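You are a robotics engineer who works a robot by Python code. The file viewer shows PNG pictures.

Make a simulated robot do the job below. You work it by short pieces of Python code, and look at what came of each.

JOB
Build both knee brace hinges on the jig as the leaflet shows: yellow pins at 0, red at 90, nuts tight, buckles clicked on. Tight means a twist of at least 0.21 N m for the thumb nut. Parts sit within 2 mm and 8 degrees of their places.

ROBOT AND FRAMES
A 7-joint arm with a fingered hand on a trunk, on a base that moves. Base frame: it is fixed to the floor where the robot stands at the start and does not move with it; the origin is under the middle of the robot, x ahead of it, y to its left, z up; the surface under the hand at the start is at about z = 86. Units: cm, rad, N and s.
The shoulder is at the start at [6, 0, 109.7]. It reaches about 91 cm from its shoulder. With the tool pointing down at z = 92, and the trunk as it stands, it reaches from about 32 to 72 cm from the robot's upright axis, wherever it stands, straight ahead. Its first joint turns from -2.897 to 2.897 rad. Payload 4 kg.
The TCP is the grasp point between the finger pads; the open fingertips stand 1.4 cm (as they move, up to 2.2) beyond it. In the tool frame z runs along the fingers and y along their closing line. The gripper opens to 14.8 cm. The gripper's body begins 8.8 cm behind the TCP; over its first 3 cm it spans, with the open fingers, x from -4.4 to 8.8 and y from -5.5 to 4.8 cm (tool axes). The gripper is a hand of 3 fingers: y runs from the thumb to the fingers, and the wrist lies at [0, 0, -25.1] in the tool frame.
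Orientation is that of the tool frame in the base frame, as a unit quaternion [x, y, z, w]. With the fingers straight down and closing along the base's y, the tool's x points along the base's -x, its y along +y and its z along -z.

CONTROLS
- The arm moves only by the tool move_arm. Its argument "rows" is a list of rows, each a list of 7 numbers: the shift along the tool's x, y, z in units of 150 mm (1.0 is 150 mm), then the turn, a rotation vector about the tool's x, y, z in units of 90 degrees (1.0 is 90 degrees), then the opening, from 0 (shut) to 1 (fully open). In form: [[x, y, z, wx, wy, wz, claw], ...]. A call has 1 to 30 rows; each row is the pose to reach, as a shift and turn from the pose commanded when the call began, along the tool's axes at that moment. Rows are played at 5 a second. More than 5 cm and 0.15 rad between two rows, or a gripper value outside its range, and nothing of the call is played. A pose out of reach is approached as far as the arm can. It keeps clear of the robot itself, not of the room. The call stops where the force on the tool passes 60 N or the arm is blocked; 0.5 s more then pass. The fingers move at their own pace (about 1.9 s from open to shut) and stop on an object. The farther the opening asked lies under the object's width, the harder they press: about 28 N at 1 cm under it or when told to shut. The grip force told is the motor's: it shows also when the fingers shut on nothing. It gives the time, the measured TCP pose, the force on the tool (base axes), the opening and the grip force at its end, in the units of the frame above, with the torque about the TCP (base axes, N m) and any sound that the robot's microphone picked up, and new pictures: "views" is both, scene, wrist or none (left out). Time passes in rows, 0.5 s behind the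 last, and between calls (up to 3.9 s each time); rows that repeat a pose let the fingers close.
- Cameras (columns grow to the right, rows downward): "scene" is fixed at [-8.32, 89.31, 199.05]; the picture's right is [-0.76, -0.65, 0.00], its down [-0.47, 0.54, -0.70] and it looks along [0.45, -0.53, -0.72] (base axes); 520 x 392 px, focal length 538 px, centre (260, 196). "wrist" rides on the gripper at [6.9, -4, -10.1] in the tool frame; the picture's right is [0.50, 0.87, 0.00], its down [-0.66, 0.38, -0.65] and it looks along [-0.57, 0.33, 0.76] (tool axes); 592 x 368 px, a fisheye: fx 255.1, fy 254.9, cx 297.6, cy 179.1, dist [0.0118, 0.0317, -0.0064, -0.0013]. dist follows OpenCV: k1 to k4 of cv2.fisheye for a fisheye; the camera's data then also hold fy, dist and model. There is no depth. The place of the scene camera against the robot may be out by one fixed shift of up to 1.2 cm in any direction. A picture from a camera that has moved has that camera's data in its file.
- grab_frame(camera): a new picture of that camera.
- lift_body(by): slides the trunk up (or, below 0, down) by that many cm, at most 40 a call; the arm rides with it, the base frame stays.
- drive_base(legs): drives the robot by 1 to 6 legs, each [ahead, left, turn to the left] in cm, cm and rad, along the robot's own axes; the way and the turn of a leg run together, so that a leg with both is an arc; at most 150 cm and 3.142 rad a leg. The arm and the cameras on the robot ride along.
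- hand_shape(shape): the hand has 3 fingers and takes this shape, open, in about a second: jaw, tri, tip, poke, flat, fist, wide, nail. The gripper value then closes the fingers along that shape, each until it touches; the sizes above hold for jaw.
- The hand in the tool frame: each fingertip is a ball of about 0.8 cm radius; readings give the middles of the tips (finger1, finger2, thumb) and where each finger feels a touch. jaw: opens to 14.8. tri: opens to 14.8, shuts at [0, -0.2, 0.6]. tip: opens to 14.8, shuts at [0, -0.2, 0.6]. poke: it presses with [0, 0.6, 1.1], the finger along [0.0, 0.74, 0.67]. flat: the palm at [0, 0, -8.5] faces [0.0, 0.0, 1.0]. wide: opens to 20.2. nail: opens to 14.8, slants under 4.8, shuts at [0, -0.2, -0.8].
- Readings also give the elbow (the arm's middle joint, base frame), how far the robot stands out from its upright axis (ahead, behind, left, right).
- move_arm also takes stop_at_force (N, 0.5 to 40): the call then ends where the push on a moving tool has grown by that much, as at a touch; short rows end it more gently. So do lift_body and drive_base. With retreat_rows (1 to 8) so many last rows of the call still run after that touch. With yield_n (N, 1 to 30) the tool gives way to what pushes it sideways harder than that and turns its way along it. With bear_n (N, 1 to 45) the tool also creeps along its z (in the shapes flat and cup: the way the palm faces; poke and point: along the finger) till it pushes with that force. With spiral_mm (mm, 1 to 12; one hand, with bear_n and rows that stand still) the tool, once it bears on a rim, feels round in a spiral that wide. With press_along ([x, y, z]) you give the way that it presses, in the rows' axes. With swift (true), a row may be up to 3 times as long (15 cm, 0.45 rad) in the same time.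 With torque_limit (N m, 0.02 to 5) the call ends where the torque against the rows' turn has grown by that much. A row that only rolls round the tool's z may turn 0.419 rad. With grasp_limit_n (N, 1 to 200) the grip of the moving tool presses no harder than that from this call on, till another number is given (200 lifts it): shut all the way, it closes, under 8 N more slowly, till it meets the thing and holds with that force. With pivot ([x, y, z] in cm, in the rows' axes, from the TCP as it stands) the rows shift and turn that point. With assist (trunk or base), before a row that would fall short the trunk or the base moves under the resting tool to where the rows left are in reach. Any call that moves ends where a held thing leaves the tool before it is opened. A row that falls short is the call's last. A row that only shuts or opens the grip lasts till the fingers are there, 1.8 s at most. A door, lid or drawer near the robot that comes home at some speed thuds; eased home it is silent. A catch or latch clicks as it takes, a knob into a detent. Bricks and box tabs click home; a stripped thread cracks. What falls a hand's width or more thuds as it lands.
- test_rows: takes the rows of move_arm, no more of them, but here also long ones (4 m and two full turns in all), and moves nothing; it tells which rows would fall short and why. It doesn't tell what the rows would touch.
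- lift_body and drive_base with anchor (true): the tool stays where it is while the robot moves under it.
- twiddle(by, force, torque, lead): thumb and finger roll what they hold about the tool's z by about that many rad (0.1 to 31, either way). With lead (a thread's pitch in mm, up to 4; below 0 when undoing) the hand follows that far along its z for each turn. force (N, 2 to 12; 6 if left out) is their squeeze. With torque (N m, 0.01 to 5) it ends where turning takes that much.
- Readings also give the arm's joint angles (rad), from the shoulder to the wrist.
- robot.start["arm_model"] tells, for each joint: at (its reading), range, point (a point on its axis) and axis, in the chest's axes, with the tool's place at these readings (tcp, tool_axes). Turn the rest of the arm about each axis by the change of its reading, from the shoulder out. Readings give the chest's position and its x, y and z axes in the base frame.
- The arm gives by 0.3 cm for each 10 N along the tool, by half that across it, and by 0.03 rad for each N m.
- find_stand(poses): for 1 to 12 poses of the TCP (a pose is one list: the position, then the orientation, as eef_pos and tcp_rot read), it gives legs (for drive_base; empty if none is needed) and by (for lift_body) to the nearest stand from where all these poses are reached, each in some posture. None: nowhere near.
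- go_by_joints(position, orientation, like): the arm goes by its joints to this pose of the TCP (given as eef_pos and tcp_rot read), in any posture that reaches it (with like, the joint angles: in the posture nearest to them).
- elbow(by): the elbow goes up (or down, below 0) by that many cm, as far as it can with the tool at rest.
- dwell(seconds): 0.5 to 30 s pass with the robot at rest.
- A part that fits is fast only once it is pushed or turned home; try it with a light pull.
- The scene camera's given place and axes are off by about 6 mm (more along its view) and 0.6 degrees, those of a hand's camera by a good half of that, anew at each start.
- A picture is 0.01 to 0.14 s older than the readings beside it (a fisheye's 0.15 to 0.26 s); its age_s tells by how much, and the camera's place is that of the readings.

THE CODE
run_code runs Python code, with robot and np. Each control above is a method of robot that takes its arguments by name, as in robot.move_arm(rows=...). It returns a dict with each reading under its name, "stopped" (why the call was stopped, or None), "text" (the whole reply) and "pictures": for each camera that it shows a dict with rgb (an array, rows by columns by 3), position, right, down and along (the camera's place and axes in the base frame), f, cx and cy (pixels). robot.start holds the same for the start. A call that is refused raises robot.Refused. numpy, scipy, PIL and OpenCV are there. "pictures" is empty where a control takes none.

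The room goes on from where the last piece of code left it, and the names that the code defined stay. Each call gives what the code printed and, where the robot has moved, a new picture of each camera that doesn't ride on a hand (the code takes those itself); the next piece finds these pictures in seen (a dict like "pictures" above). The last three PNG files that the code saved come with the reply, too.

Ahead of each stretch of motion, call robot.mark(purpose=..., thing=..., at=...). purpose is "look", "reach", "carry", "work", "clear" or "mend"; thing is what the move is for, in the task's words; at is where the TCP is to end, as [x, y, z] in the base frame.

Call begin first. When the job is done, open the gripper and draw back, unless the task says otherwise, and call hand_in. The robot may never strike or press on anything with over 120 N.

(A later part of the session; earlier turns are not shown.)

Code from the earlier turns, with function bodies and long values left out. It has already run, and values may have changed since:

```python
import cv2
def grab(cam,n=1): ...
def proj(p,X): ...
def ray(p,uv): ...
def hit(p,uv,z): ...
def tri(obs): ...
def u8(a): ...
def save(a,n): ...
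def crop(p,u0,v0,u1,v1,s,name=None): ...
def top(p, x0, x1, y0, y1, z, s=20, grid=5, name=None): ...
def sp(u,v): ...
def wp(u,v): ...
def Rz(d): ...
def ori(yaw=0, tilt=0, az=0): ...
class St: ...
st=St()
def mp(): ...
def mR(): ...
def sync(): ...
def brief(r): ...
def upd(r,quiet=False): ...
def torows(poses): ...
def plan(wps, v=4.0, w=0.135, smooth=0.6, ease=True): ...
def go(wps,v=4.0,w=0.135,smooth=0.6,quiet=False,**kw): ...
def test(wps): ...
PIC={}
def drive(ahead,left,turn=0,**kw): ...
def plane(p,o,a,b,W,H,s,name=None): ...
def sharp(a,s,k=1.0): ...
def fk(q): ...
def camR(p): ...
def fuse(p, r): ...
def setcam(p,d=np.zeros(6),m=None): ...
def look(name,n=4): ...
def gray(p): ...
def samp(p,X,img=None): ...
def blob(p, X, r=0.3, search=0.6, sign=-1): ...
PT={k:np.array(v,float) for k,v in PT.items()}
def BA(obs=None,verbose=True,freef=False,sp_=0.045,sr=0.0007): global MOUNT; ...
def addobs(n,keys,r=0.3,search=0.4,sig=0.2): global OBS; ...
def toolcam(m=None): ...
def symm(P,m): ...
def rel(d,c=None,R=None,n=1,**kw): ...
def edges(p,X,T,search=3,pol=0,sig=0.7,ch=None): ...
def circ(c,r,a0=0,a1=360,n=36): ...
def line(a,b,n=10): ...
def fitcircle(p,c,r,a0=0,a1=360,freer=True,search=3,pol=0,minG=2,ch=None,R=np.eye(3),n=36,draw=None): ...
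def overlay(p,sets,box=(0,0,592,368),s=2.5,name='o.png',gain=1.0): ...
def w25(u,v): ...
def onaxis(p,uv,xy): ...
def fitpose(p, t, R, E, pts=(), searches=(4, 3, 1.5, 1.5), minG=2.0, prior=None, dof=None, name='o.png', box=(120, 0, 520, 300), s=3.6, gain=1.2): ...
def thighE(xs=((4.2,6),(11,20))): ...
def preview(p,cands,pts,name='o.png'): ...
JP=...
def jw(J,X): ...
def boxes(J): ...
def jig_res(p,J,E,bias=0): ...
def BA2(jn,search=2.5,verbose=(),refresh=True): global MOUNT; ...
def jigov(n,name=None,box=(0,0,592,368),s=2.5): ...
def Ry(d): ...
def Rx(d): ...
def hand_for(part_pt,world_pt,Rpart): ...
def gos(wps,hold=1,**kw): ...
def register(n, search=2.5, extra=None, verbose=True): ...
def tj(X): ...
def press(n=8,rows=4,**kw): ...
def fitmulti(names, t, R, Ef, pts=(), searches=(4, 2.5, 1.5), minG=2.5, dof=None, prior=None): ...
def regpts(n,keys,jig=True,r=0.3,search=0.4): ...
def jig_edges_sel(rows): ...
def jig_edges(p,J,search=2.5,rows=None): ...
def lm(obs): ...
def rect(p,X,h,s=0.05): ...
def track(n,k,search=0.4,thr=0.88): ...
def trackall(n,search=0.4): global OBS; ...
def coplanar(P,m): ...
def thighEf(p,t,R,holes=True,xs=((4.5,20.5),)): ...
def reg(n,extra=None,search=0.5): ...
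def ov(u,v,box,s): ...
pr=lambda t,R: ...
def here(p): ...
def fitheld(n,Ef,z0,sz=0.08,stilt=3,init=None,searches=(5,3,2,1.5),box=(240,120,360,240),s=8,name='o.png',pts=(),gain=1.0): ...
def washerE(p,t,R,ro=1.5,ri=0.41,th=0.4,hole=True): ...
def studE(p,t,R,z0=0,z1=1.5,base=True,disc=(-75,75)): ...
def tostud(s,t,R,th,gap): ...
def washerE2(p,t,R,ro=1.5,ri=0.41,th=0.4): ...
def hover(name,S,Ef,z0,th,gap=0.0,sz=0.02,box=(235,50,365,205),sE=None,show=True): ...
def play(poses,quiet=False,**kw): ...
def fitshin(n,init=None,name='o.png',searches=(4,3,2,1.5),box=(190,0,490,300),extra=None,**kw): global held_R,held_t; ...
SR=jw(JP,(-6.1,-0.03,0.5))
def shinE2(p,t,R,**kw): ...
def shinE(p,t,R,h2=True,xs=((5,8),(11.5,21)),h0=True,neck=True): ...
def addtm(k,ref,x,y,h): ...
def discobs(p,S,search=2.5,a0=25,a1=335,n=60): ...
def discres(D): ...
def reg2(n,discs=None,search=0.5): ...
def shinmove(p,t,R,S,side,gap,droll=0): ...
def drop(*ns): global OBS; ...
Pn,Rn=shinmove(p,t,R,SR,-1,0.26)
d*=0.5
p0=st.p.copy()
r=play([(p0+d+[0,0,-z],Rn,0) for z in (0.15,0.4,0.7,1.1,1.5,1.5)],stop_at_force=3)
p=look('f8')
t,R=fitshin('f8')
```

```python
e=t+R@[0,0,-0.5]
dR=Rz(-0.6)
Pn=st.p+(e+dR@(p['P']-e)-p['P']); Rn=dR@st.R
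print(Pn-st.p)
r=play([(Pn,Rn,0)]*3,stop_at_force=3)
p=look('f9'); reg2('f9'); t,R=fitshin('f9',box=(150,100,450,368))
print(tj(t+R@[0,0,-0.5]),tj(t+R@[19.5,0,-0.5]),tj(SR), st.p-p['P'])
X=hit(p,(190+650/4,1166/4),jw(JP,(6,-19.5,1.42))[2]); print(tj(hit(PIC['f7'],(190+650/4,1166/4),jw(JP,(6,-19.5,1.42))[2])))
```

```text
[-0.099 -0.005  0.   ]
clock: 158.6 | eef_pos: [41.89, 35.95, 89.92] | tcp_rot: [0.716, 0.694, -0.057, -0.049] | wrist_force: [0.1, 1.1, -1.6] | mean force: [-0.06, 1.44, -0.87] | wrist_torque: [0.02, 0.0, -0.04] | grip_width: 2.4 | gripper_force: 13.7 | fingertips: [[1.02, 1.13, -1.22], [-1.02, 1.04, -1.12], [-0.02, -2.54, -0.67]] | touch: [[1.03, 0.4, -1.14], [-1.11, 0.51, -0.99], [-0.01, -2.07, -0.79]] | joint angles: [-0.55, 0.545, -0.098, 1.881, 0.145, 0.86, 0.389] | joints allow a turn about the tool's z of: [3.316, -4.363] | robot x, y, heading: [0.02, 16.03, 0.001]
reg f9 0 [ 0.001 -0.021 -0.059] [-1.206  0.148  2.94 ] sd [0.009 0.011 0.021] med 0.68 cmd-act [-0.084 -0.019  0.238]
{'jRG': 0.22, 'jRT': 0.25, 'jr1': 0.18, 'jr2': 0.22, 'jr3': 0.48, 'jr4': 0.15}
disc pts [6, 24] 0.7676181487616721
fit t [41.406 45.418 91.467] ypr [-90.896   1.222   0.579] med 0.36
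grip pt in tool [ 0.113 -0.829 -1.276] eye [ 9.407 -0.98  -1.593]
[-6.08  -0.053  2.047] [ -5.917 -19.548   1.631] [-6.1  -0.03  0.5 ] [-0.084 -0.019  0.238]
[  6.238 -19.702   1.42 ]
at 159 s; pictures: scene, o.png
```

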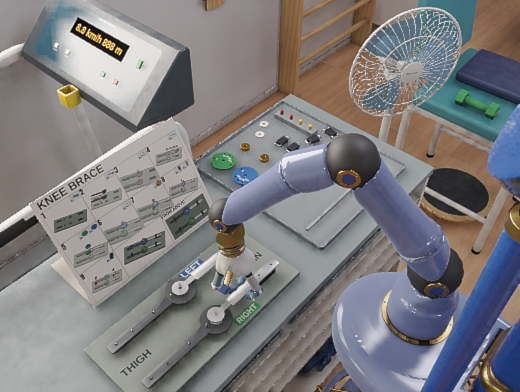

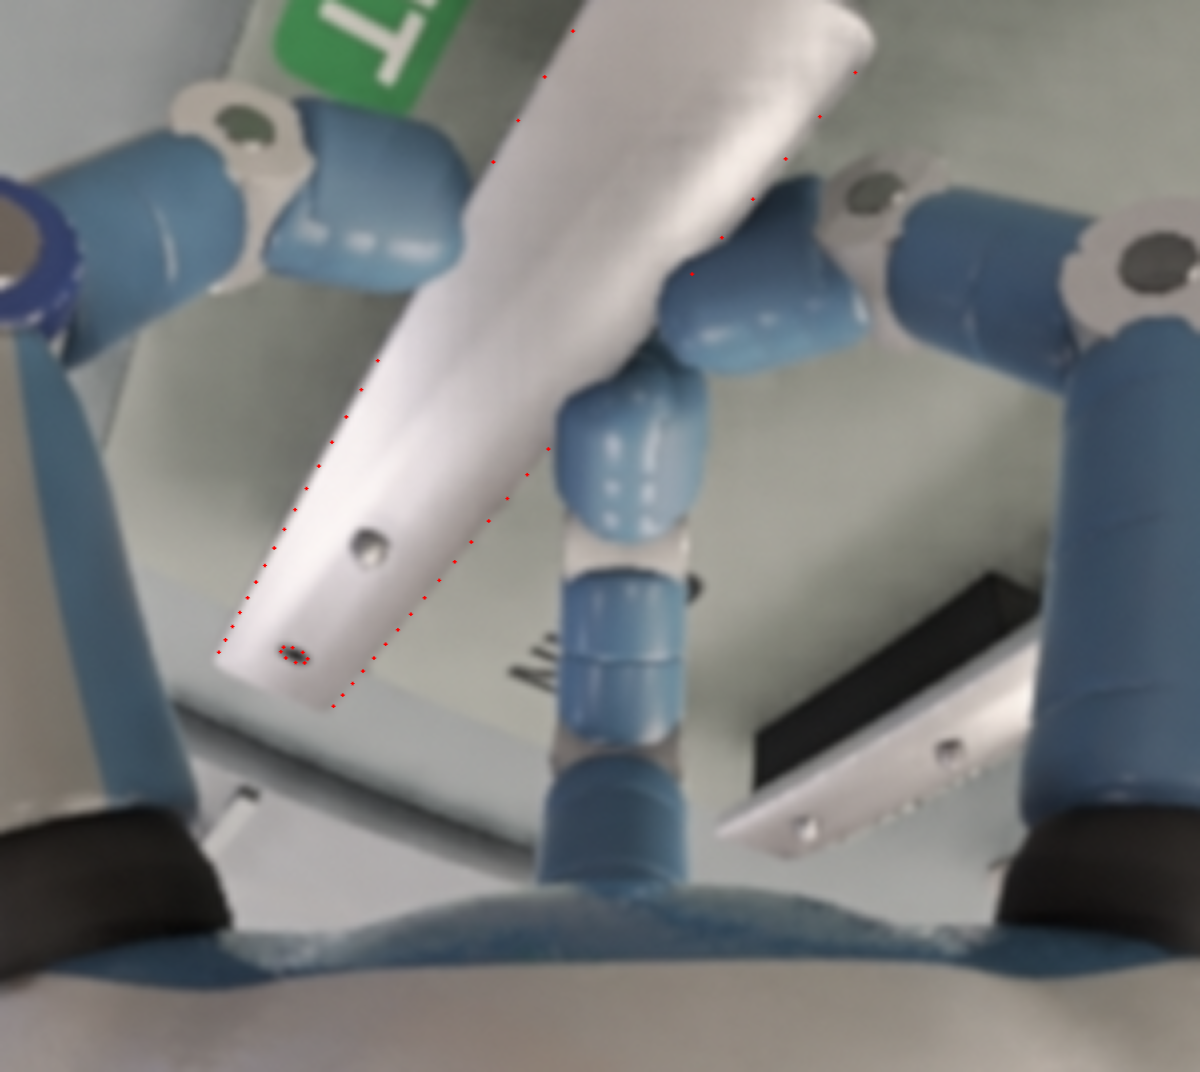

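```python
e=t+R@[0,0,-0.5]
dR=Rz(-0.2)
Pn=st.p+(e+dR@(p['P']-e)-p['P']); Rn=dR@st.R
r=play([(Pn+[0,0,-z],Rn,0) for z in (0.1,0.3,0.55,0.8,1.0,1.15,1.15)],stop_at_force=3)
print(r['stopped'])
p=look('f10'); reg2('f10'); t,R=fitshin('f10',box=(150,100,450,368))
print(tj(t+R@[0,0,-0.5]),tj(t+R@[19.5,0,-0.5]),tj(SR), st.p-p['P'])
```

```text
clock: 160.6 | eef_pos: [41.86, 36.05, 88.98] | tcp_rot: [0.716, 0.694, -0.057, -0.049] | wrist_force: [0.1, 0.4, -1.0] | wrist_torque: [0.03, 0.03, 0.03] | grip_width: 2.41 | gripper_force: 13.1 | fingertips: [[1.02, 1.13, -1.22], [-0.86, 1.06, -1.23], [-0.02, -2.54, -0.67]] | touch: [[0.92, 0.49, -1.14], [-1.03, 0.54, -1.05], [0.05, -2.08, -0.75]] | joint angles: [-0.55, 0.562, -0.096, 1.887, 0.148, 0.838, 0.389] | joints allow a turn about the tool's z of: [3.316, -4.363] | robot x, y, heading: [0.02, 16.03, 0.001] | stopped in row 7: the force on the tool changed by as much as was asked; the commanded pose now lies on the row's line, as far along as the tool got
stopped in row 7: the force on the tool changed by as much as was asked; the commanded pose now lies on the row's line, as far along as the tool got
reg f10 0 [-0.011 -0.093 -0.014] [-0.617  0.14   1.044] sd [0.011 0.012 0.022] med 0.61 cmd-act [-0.064 -0.051 -0.031]
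{'jr1': 0.29, 'jr2': 0.2, 'jr3': 0.69, 'jr4': 0.44}
disc pts [6, 14] 0.5711025737651552
fit t [41.352 45.455 90.47 ] ypr [-90.949   0.317  -0.208] med 0.44
grip pt in tool [ 0.116 -0.843 -1.306] eye [ 9.414 -0.983 -1.469]
[-6.143 -0.025  1.05 ] [ -5.997 -19.525   0.942] [-6.1  -0.03  0.5 ] [-0.064 -0.051 -0.031]
at 161 s; pictures: scene, o.png
```

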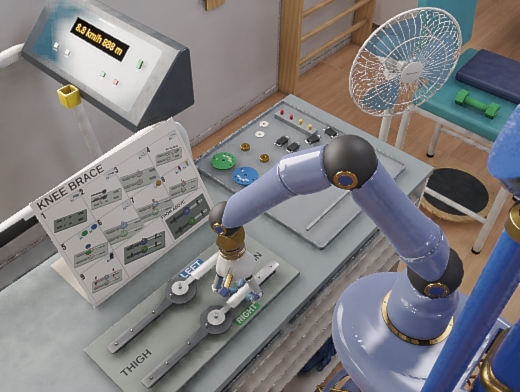

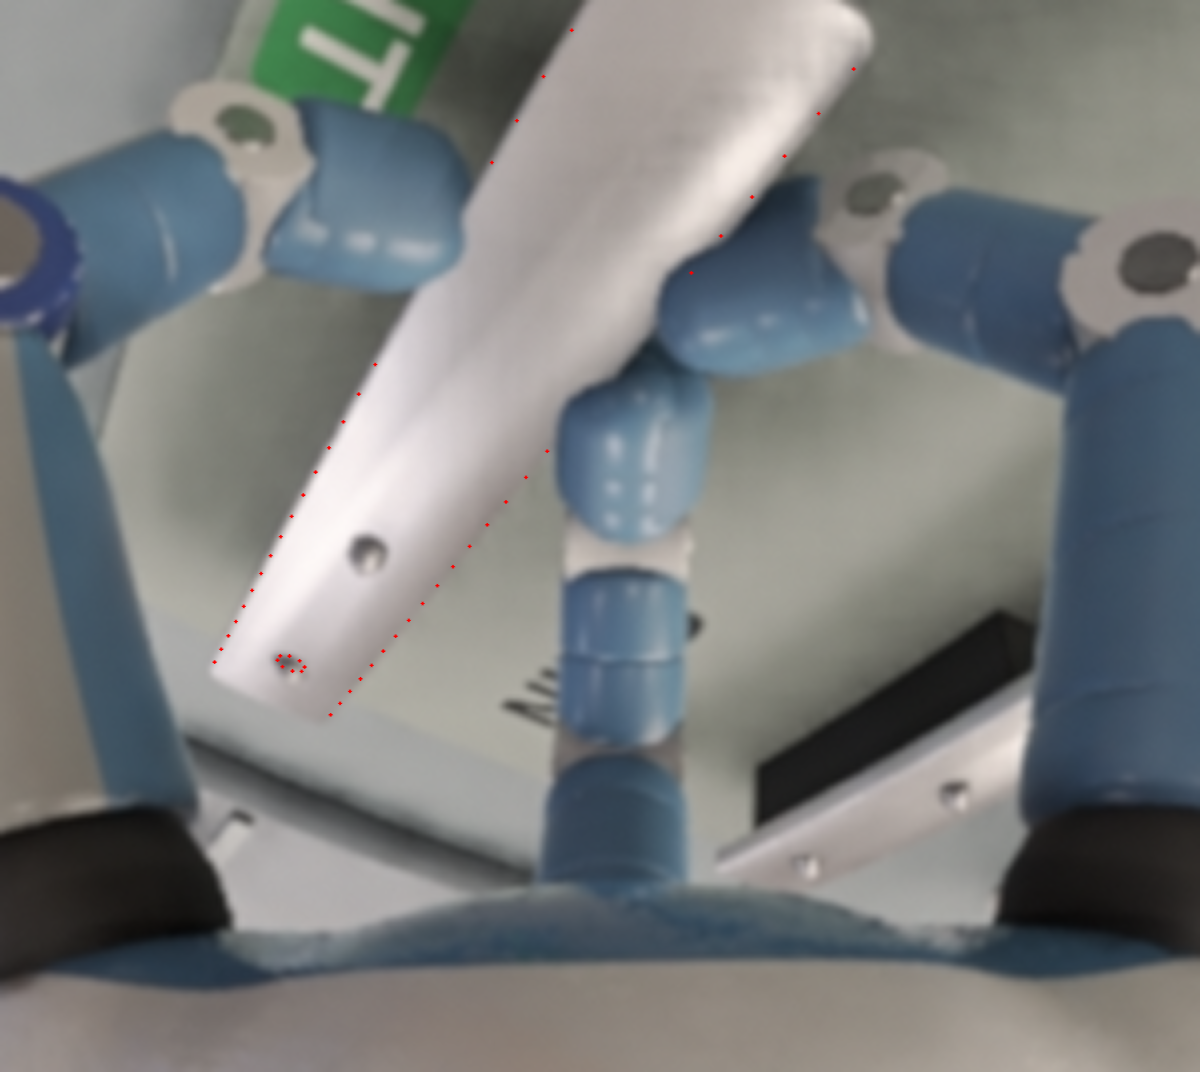

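```python
for n,q in PIC.items():
    try:
        uv=proj(q,np.array([PT['b0'],PT['g0'],[74,-26.5,88]]))
        print(n,np.round(q['position'],1),np.round(uv.ravel()).astype(int))
    except Exception as e: print(n,e)
```

```text
W0 [ 20.2 -24.8 121.1] [296 263 278 277 176 234]
A [ 46.3 -14.7 110.1] [361 225 329 258 146 195]
B [ 46.3   1.3 110.1] [250 198 233 238  58 165]
C [ 38.8  31.9 109.3] [128 232 148 262  41 234]
L [ 53.   39.4 109.8] [ 40  62  78  97 -18 107]
a1 [ 45.5  -7.8 102.9] [284 265 251 292  49 199]
a2 [45.3 -7.8 98.3] [282 302 248 322  29 228]
a3 [45.4 -7.8 98.5] [282 300 248 320  30 226]
a4 [45.4 -7.8 98.5] [283 300 248 320  30 226]
a5 [ 45.2  -7.7 103.3] [283 262 251 288  53 196]
a6 [ 52.   11.3 105.1] [  53   14    7   65  -23 -148]
a7 [ 60.1  38.  104.3] [ 394 -272  295 -273  415 -205]
a8 [ 55.9  47.8 102.6] [ 369 -279  289 -282  400 -256]
a9 [ 56.   47.8 101.2] [ 372 -277  291 -278  401 -250]
a10 [ 56.   47.8 101.1] [ 372 -277  291 -278  401 -251]
a11 [ 53.6  40.8 105.7] [ 274 -278  190 -261  320 -209]
b1 [ 43.7 -23.3 102.3] [360 298 320 317 143 254]
b2 [ 43.4 -23.   98.3] [364 324 322 340 134 283]
b3 [ 43.4 -23.   98.3] [364 324 322 340 134 282]
b4 [ 43.4 -23.   99.4] [363 317 321 333 136 274]
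b5 [ 43.4 -23.2 103.6] [361 291 321 311 150 246]
b6 [ 42.5 -23.4  96.8] [365 336 323 349 134 298]
b7 [ 42.6 -23.4  96.8] [366 335 323 349 134 298]
b8 [ 42.5 -23.5  96.7] [366 337 324 350 135 300]
b9 [ 42.6 -23.5  98.1] [365 327 324 342 139 288]
b10 [ 42.8 -19.6  98.3] [363 321 323 338 126 282]
b11 [ 42.8 -19.8  97.8] [364 324 324 340 126 286]
b12 [ 42.5 -20.   96.8] [367 329 327 344 128 295]
b13 [ 42.4 -20.   98.3] [366 320 326 336 131 285]
b14 [ 40.2  59.3 102.5] [319 368 353 371 288 387]
b15 [ 40.9  59.2 100. ] [324 385 358 389 293 400]
b16 [40.9 59.2 99.3] [317 388 352 392 286 402]
b17 [40.6 59.1 98.8] [317 390 352 394 285 403]
b18 [ 38.1  55.4 104.8] [283 328 314 334 247 349]
c1 [ 45.9 -30.1 100.2] [409 308 366 326 201 282]
c2 [ 45.7 -30.5  96.9] [415 328 369 344 199 309]
c3 [ 46.5  40.9 104.1] [ -47  102  -33  153 -104   78]
c4 [ 46.7  40.9 101.9] [ -60  109  -43  161 -112   83]
c5 [46.5 41.  99.9] [ -71  119  -52  170 -119   90]
c6 [ 46.5  41.1 103.6] [ -50  103  -35  155 -106   79]
d1 [ 56.7   0.7 100.1] [221 194 178 249 -56  77]
d2 [56.9  1.1 96.7] [203 227 162 276 -85  88]
d3 [56.9  1.  99.2] [213 200 170 254 -66  76]
d4 [ 34.9  41.7 102.9] [-33 169 -17 204 -94 130]
d5 [ 34.4  41.5 102.8] [-32 172 -16 207 -94 133]
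d6 [ 34.3  41.4 101.8] [-35 177 -18 211 -96 136]
d7 [ 34.2  41.5 105.6] [-20 161  -6 196 -84 125]
e1 [ 42.5 -15.  100.7] [323 303 286 321  92 249]
e2 [ 42.4 -14.7  97.1] [322 329 284 343  76 273]
e3 [ 42.5 -14.7  97.1] [322 329 284 343  76 273]
e4 [ 42.5 -14.3 101. ] [317 300 282 318  87 244]
e5 [ 51.   43.2 102.8] [286 323 330 334 251 353]
e6 [ 51.2  42.9 102.1] [289 330 334 342 253 358]
e7 [ 51.2  43.1 102.1] [289 330 333 342 253 358]
e8 [ 51.2  43.1 100.7] [288 338 333 349 252 363]
e9 [51.2 43.1 99.7] [287 344 332 354 251 366]
e10 [ 50.1  41.8 103.6] [325 308 369 313 292 345]
f1 [ 56.5   5.8 100.6] [ 456 -182  503 -226  657   75]
f2 [56.6  5.8 97.1] [ 495 -205  527 -224  681   94]
f3 [56.6  5.7 97.1] [ 493 -206  526 -225  681   93]
f4 [ 56.6   6.2 101. ] [ 459 -172  507 -220  654   77]
f5 [ 39.3  43.4 102.6] [345 345 379 353 292 368]
f6 [ 39.4  43.4 102.5] [344 346 379 353 291 368]
f7 [ 39.5  43.2 102.3] [347 346 382 354 294 369]
f8 [ 39.6  43.2 100.7] [343 354 379 361 290 374]
f9 [ 39.5  43.2 100.6] [346 354 381 361 292 374]
f10 [39.5 43.2 99.8] [346 359 382 366 292 377]
at 161 s; pictures: none, as the robot has not moved
```

```python
crop(PIC['d1'],130,140,280,290,7,'a.png')
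crop(PIC['d2'],110,170,270,310,7,'b.png')
crop(PIC['A'],110,110,410,300,4,'c.png')
```

```text
at 161 s; pictures: a.png, b.png, c.png
```

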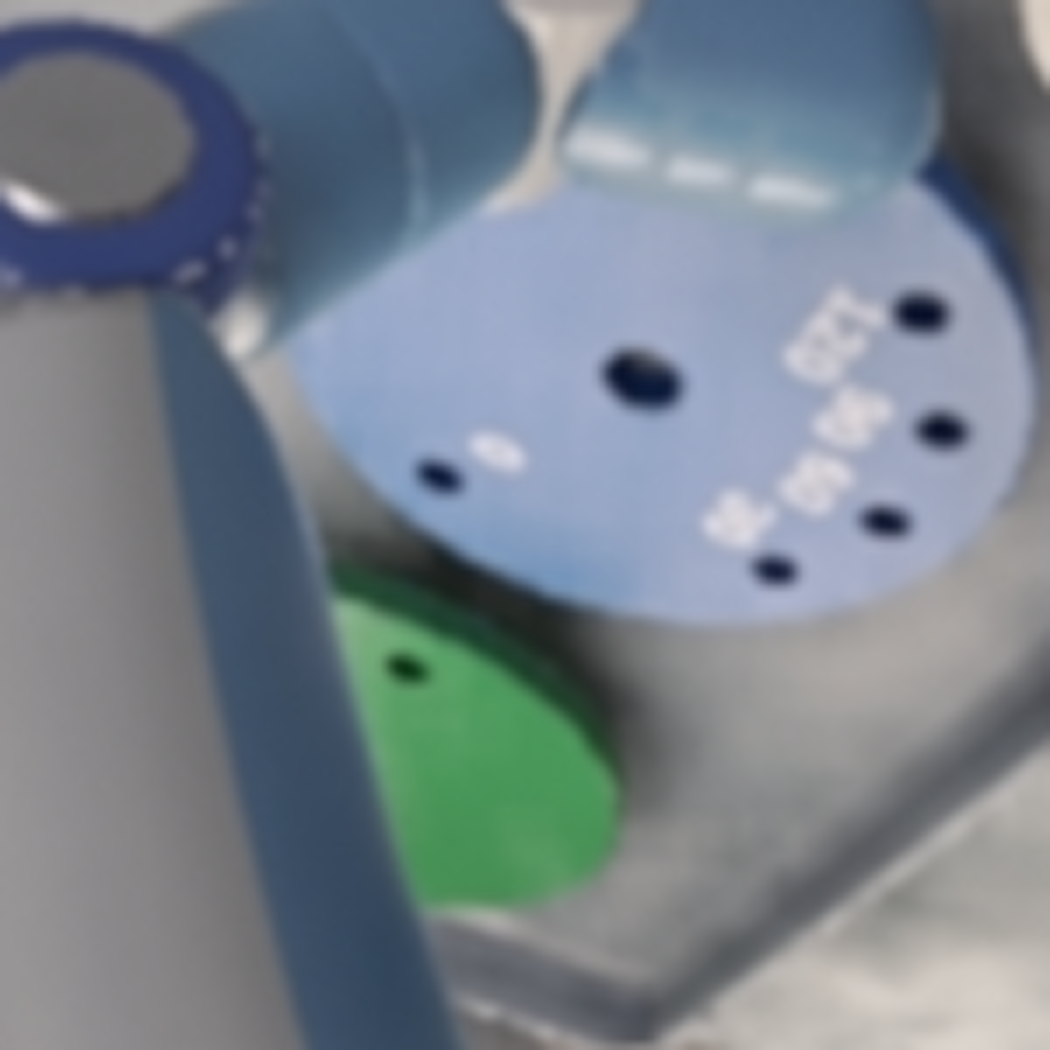

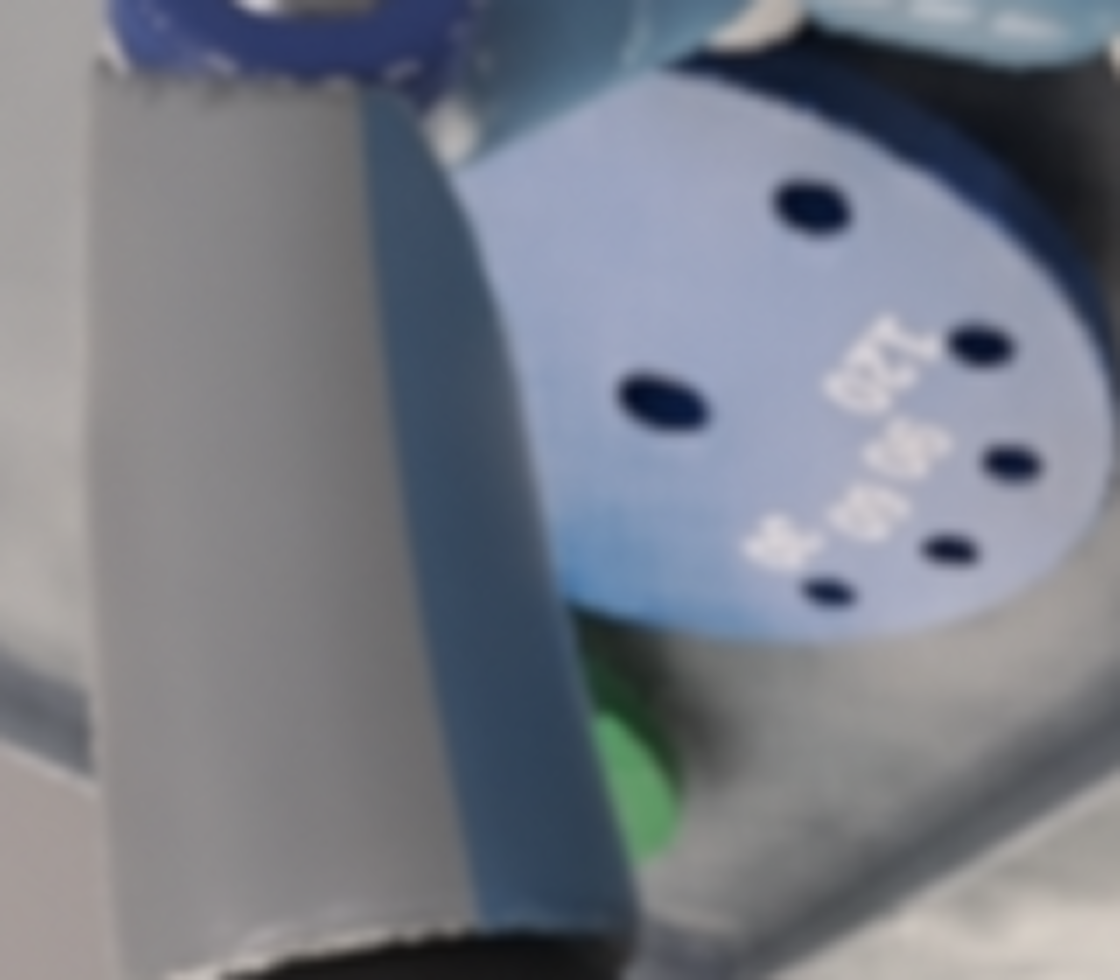

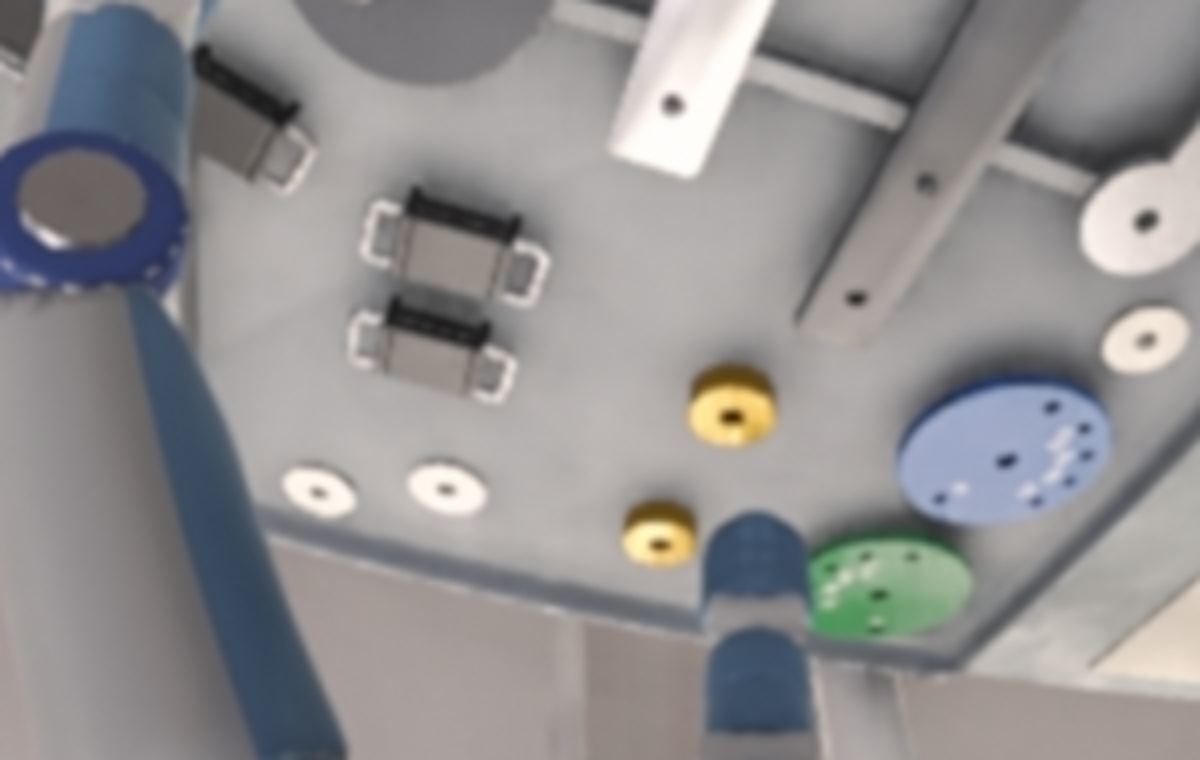

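```python
print(st.r['text'])
print({k:v for k,v in robot.start.items() if k not in('pictures','text')})
s=seen['scene']
from PIL import Image
Image.fromarray(s['rgb'][200:392,250:520]).resize((1350,960),Image.LANCZOS).save('a.png')
crop(PIC['W0'],0,0,592,368,2.2,'b.png')
```

```text
clock: 160.6
eef_pos: [41.86, 36.05, 88.98]
tcp_rot: [0.716, 0.694, -0.057, -0.049]
wrist_force: [0.1, 0.4, -1.0]
wrist_torque: [0.03, 0.03, 0.03]
grip_width: 2.41
gripper_force: 13.1
shape: nail
fingertips: [[1.02, 1.13, -1.22], [-0.86, 1.06, -1.23], [-0.02, -2.54, -0.67]]
touch: [[0.92, 0.49, -1.14], [-1.03, 0.54, -1.05], [0.05, -2.08, -0.75]]
joint angles: [-0.55, 0.562, -0.096, 1.887, 0.148, 0.838, 0.389]
elbow: [23.87, 26.55, 136.44]
joints allow a turn about the tool's z of: [3.316, -4.363]
trunk travel left (down, up): [-53.3, 5.7]
robot x, y, heading: [0.02, 16.03, 0.001]
stands out: [51.1, 28.5, 33.8, 27.1]
chest position: [-0.02, 16.04, 109.8]
chest axes: [[1.0, 0.0, -0.0001], [0.0, 1.0, -0.0002], [0.0001, 0.0002, 1.0]]
stopped in row 7: the force on the tool changed by as much as was asked; the commanded pose now lies on the row's line, as far along as the tool got
{'stopped': None, 'clock': 0.0, 'eef_pos': [27.25, -20.66, 110.75], 'tcp_rot': [0.001, 1.0, 0.0, 0.0], 'wrist_force': [0.1, 0.9, 0.2], 'wrist_torque': [0.01, -0.01, 0.0], 'grip_width': 14.78, 'gripper_force': 0.0, 'shape': 'jaw', 'fingertips': [[7.16, 4.05, 0.59], [-7.06, 4.12, 0.52], [0.0, -8.21, 0.63]], 'joint angles': [0.564, -0.169, -0.185, 2.086, -0.033, 1.222, -2.306], 'elbow': [3.65, 0.64, 143.44], 'trunk travel left (down, up)': [-53.2, 5.8], 'robot x, y, heading': [0.15, 0.21, 0.001], 'stands out': [35.5, 28.5, 33.7, 29.8], 'chest position': [0.01, -0.01, 109.67], 'chest axes': [[1.0, 0.0, 0.0], [0.0, 1.0, 0.0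], [0.0, 0.0, 1.0]], 'arm_model': {'at': [0.56357, -0.16912, -0.18431, 2.08602, -0.03299, 1.22191, -2.30488], 'range': [[-2.86234, 2.86234], [-1.46608, 2.05949], [-2.56563, 2.56563], [0.03491, 2.56563], [-2.86234, 2.86234], [-2.00713, 2.00713], [-3.00197, 3.00197]], 'point': [[6.0, 0.0, -16.17], [6.0, 0.0, 0.02], [4.57, 0.9, 9.97], [3.85, 0.57, 33.8], [11.91, -6.87, 33.7], [27.26, -20.72, 26.18], [27.26, -20.72, 19.18]], 'axis': [[0.0, 0.0, -1.0], [0.5343, 0.8453, 0.0], [-0.1422, 0.0899, 0.9857], [0.6779, 0.7345, 0.0308], [0.6977, -0.6296, -0.3418], [0.6699, 0.7424, -0.0001], [-0.0001, -0.0001, -1.0]], 'slides': [False, False, False, False, False, False, False], 'tcp': [27.25, -20.72, 1.11], 'tool_axes': [[-1.0, 0.0001, 0.0001], [0.0001, 1.0, -0.0001], [-0.0001, -0.0001, -1.0]]}}
at 161 s; pictures: a.png, b.png
```

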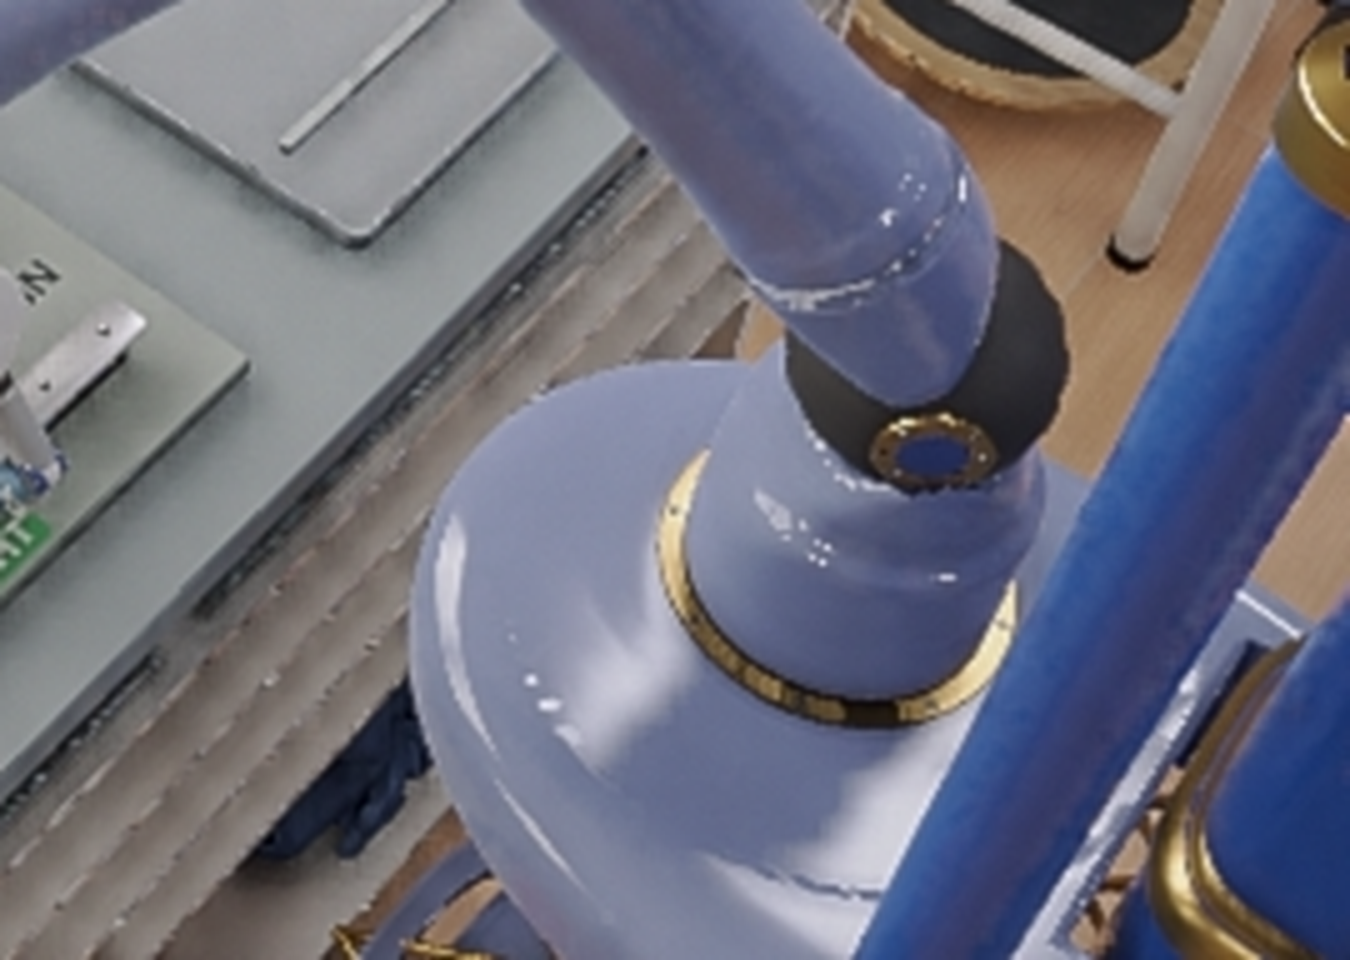

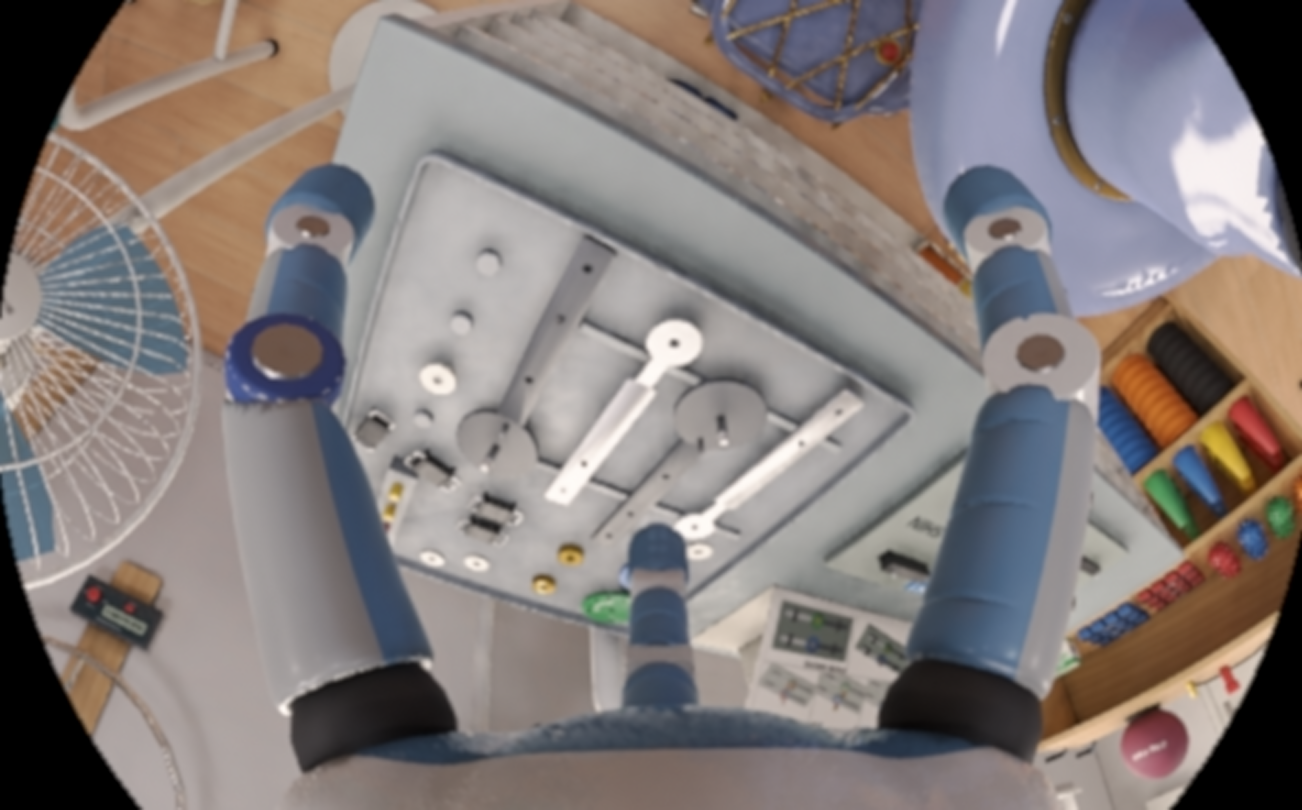

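```python
q=PIC['W0']
top(q,-20,50,-60,30,0,s=12,grid=10,name='a.png')
crop(q,280,0,440,110,8,'b.png')
for uv in [(570,5),(600,35),(700,80),(800,135),(900,205),(950,250)]:
    print(uv,[np.round(hit(q,np.array(uv)/2.2,z),1) for z in (0,10)])
for uv in [(700,10),(715,50),(750,90),(790,112),(840,122),(880,115),(910,105)]:
    print(uv,[np.round(hit(q,np.array(uv)/2.2,z),1)[:2] for z in (5,15,25,35)])
```

```text
(570, 5) [array([ 31. , -37.4,   0. ]), array([ 30.1, -36.4,  10. ])]
(600, 35) [array([ 33.7, -29.2,   0. ]), array([ 32.6, -28.8,  10. ])]
(700, 80) [array([31.9, -6.7,  0. ]), array([30.9, -8.2, 10. ])]
(800, 135) [array([30.4, 18.2, -0. ]), array([29.5, 14.6, 10. ])]
(900, 205) [array([29.8, 49.1,  0. ]), array([29., 43., 10.])]
(950, 250) [array([30.7, 69.4,  0. ]), array([29.8, 61.6, 10. ])]
(700, 10) [array([ 19.3, -14.9]), array([ 19.4, -15.7]), array([ 19.5, -16.6]), array([ 19.6, -17.4])]
(715, 50) [array([24.6, -8.2]), array([24.2, -9.6]), array([ 23.9, -11.1]), array([ 23.5, -12.5])]
(750, 90) [array([27.8,  2.1]), array([27.2, -0.2]), array([26.5, -2.5]), array([25.8, -4.8])]
(790, 112) [array([27.1, 11.7]), array([26.5,  8.5]), array([25.9,  5.4]), array([25.3,  2.3])]
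(840, 122) [array([22.7, 21.9]), array([22.4, 17.8]), array([22.2, 13.8]), array([22. ,  9.8])]
(880, 115) [array([16.1, 28.1]), array([16.5, 23.6]), array([16.8, 19. ]), array([17.2, 14.5])]
(910, 105) [array([10.2, 32.3]), array([11.1, 27.3]), array([12. , 22.4]), array([12.8, 17.5])]
at 161 s; pictures: a.png, b.png
```

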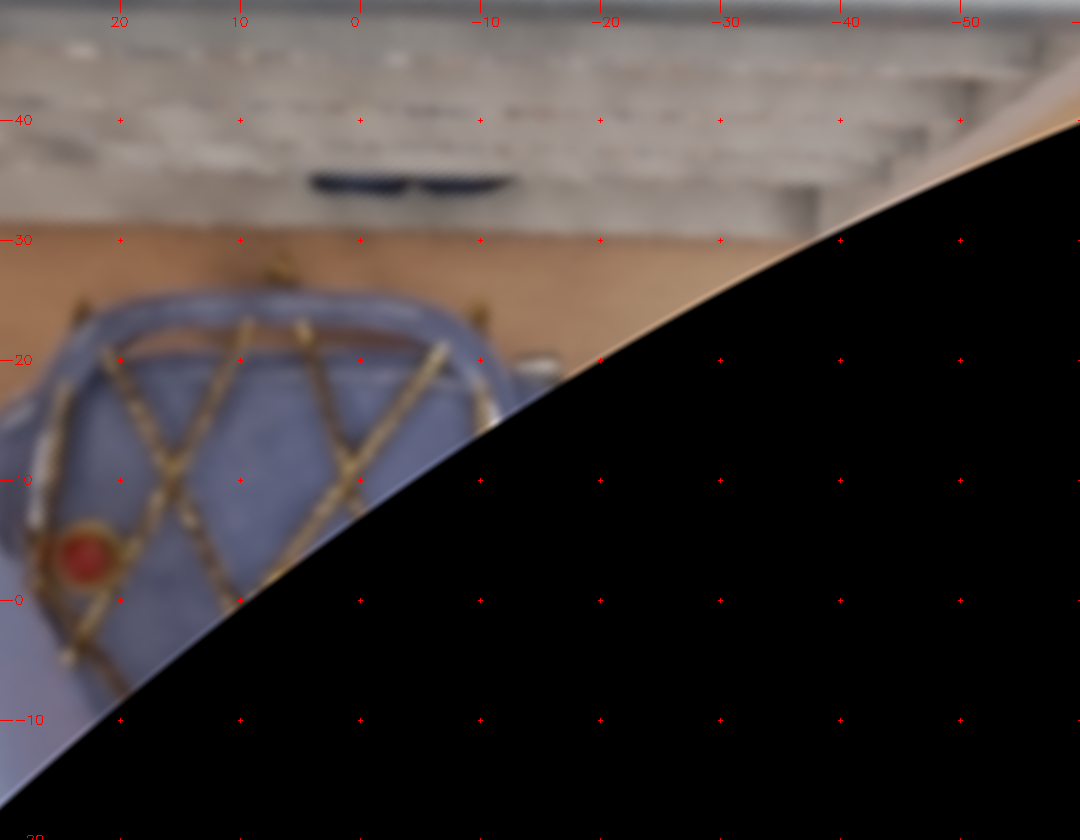

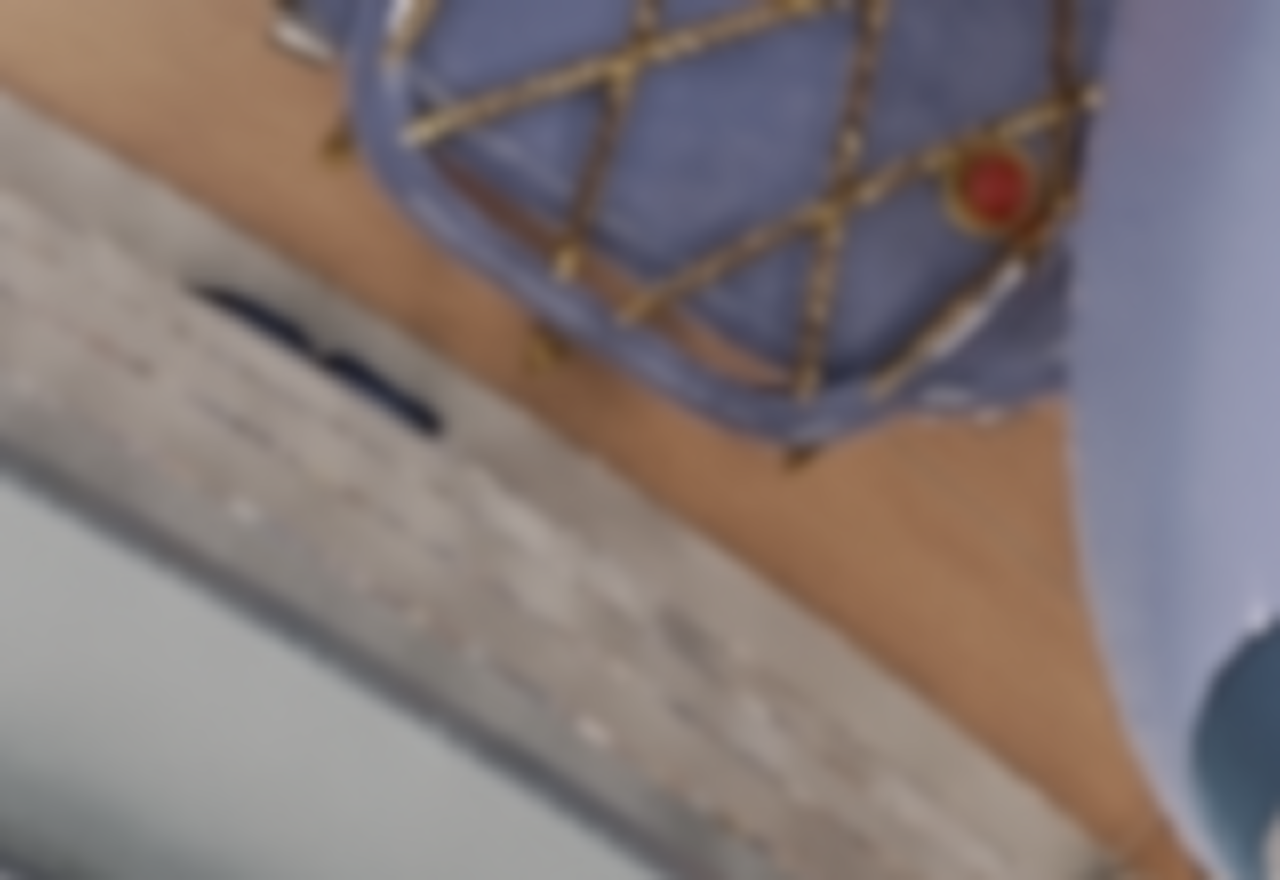

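```python
def front(q,x,y0,y1,z0,z1,s=8):
    ys=y1-np.arange(int((y1-y0)*s))/s; zs=z1-np.arange(int((z1-z0)*s))/s
    Y,Z=np.meshgrid(ys,zs); uv=proj(q,np.stack([np.full_like(Y,x),Y,Z],-1)).astype(np.float32)
    a=u8(cv2.remap(q['rgb'].astype(np.float32),uv[...,0],uv[...,1],cv2.INTER_CUBIC)).copy()
    for z in range(0,int(z1),10):
        v=int((z1-z)*s); cv2.line(a,(0,v),(15,v),(255,0,0),1); cv2.putText(a,str(z),(16,v+4),0,0.45,(255,0,0),1)
    for y in range(int(y0/10)*10,int(y1),10):
        u=int((y1-y)*s); cv2.putText(a,str(y),(u-8,14),0,0.45,(255,0,0),1)
    return a
sc=grab('scene',4)
save(front(sc,30.3,-60,70,-5,95),'a.png')
save(front(PIC['W0'],30.3,-60,70,-5,95),'b.png')
top(sc,-10,45,-30,60,27,s=12,grid=10,name='c.png');
```

```text
at 161 s; pictures: a.png, b.png, c.png
```

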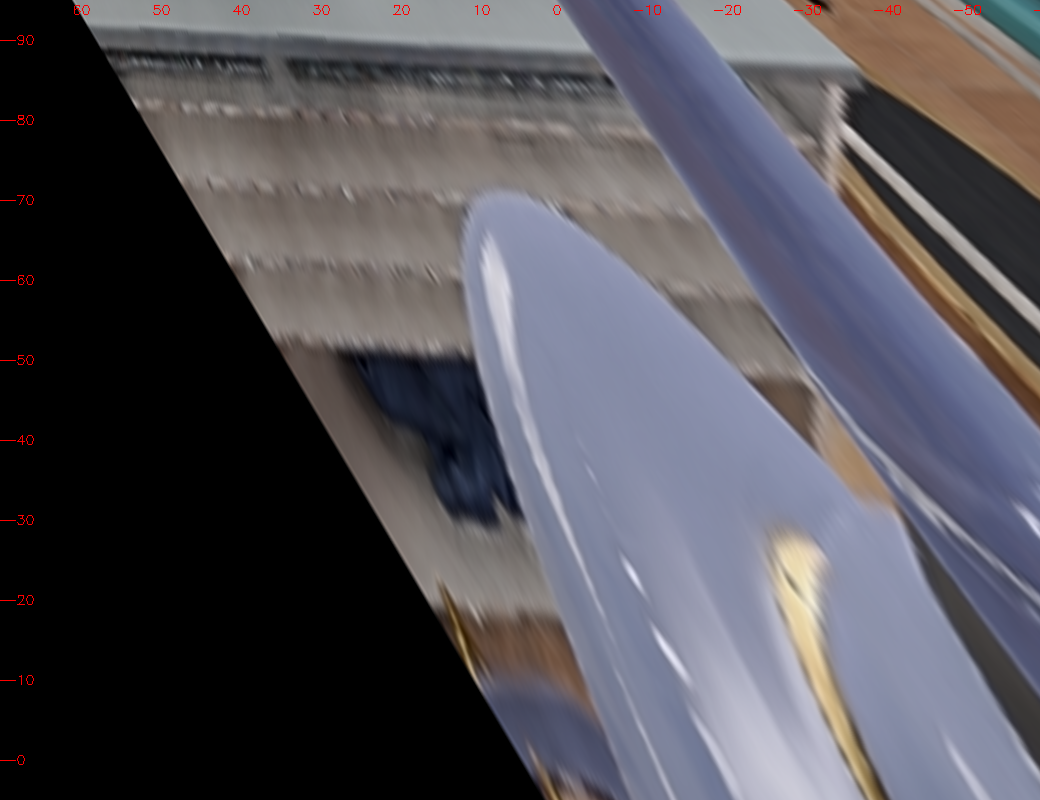

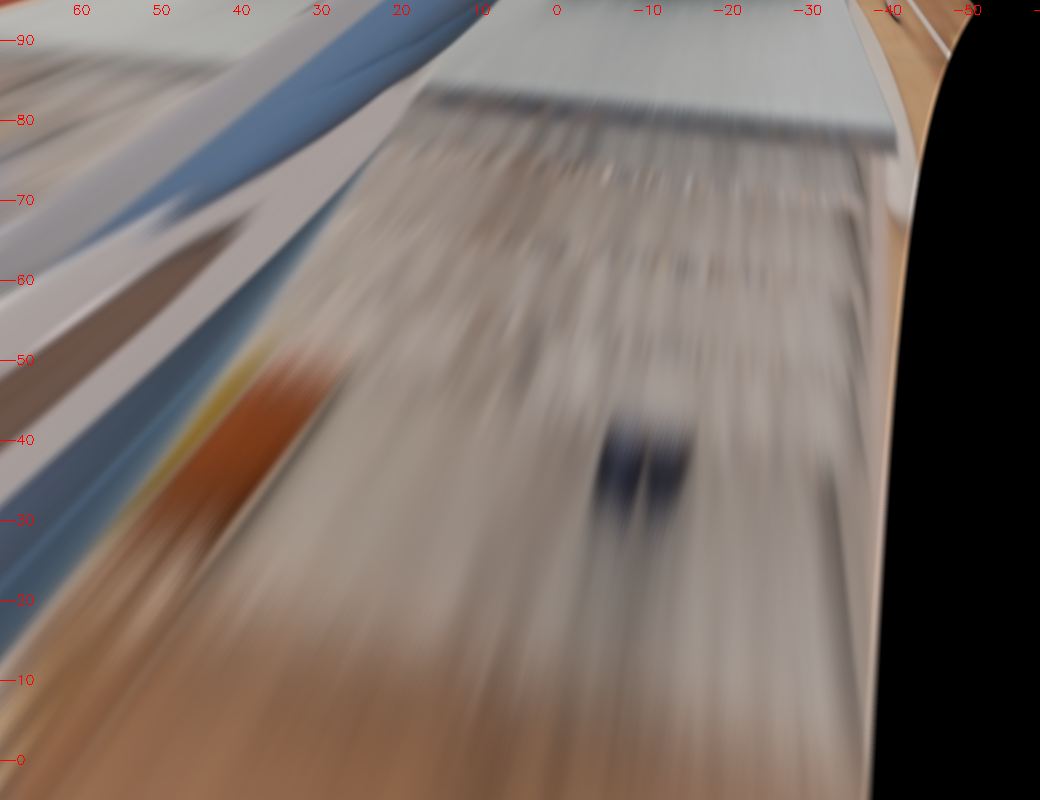

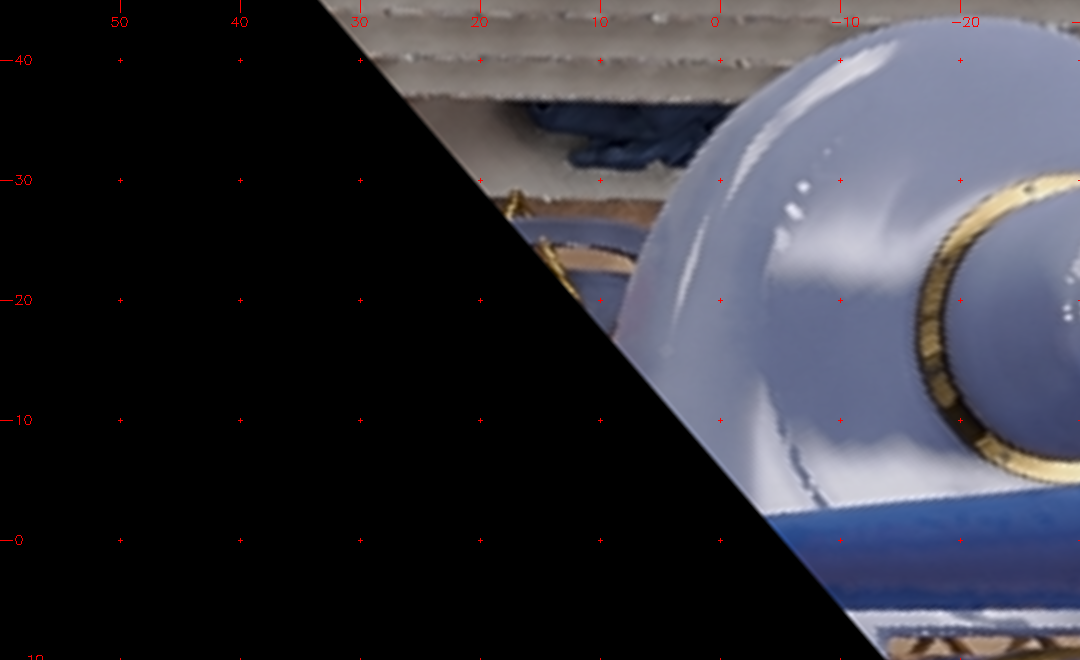

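```python
robot.mark(purpose='clear',thing='second shin bar',at=[43,33,100])
r=play([(st.p,st.R,0.31)]*3)
p0=st.p.copy(); ax=-st.R[:,2]
r=gos([(p0+ax*3,None,0.31,1.5),(np.array([43,33,100.]),ori(-75),0.5)],hold=1)
p=look('g1'); crop(p,0,0,592,368,2.2,'a.png');
```

```text
clock: 162.2 | eef_pos: [41.87, 36.07, 88.96] | tcp_rot: [0.716, 0.694, -0.056, -0.049] | wrist_force: [-0.9, -0.4, 0.4] | mean force: [0.09, 0.05, 0.19] | wrist_torque: [-0.01, 0.02, 0.03] | grip_width: 4.76 | gripper_force: 0.0 | fingertips: [[2.62, 1.5, -0.93], [-2.67, 1.54, -0.82], [0.02, -3.16, -0.85]] | joint angles: [-0.548, 0.564, -0.094, 1.887, 0.148, 0.838, 0.387] | joints allow a turn about the tool's z of: [3.316, -4.363] | robot x, y, heading: [0.02, 16.03, 0.001]
clock: 163.9 | eef_pos: [43.04, 33.21, 99.88] | tcp_rot: [0.609, 0.793, 0.0, 0.001] | wrist_force: [0.2, 0.0, 0.2] | wrist_torque: [-0.03, -0.02, -0.01] | grip_width: 7.31 | gripper_force: 0.1 | fingertips: [[3.83, 2.24, 0.58], [-3.91, 2.17, 0.55], [-0.02, -4.42, 0.46]] | joint angles: [-0.51, 0.271, -0.084, 1.934, 0.024, 0.937, 0.152] | joints allow a turn about the tool's z of: [3.84, -3.316] | robot x, y, heading: [0.02, 16.03, 0.001]
at 164 s; pictures: scene, a.png
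```

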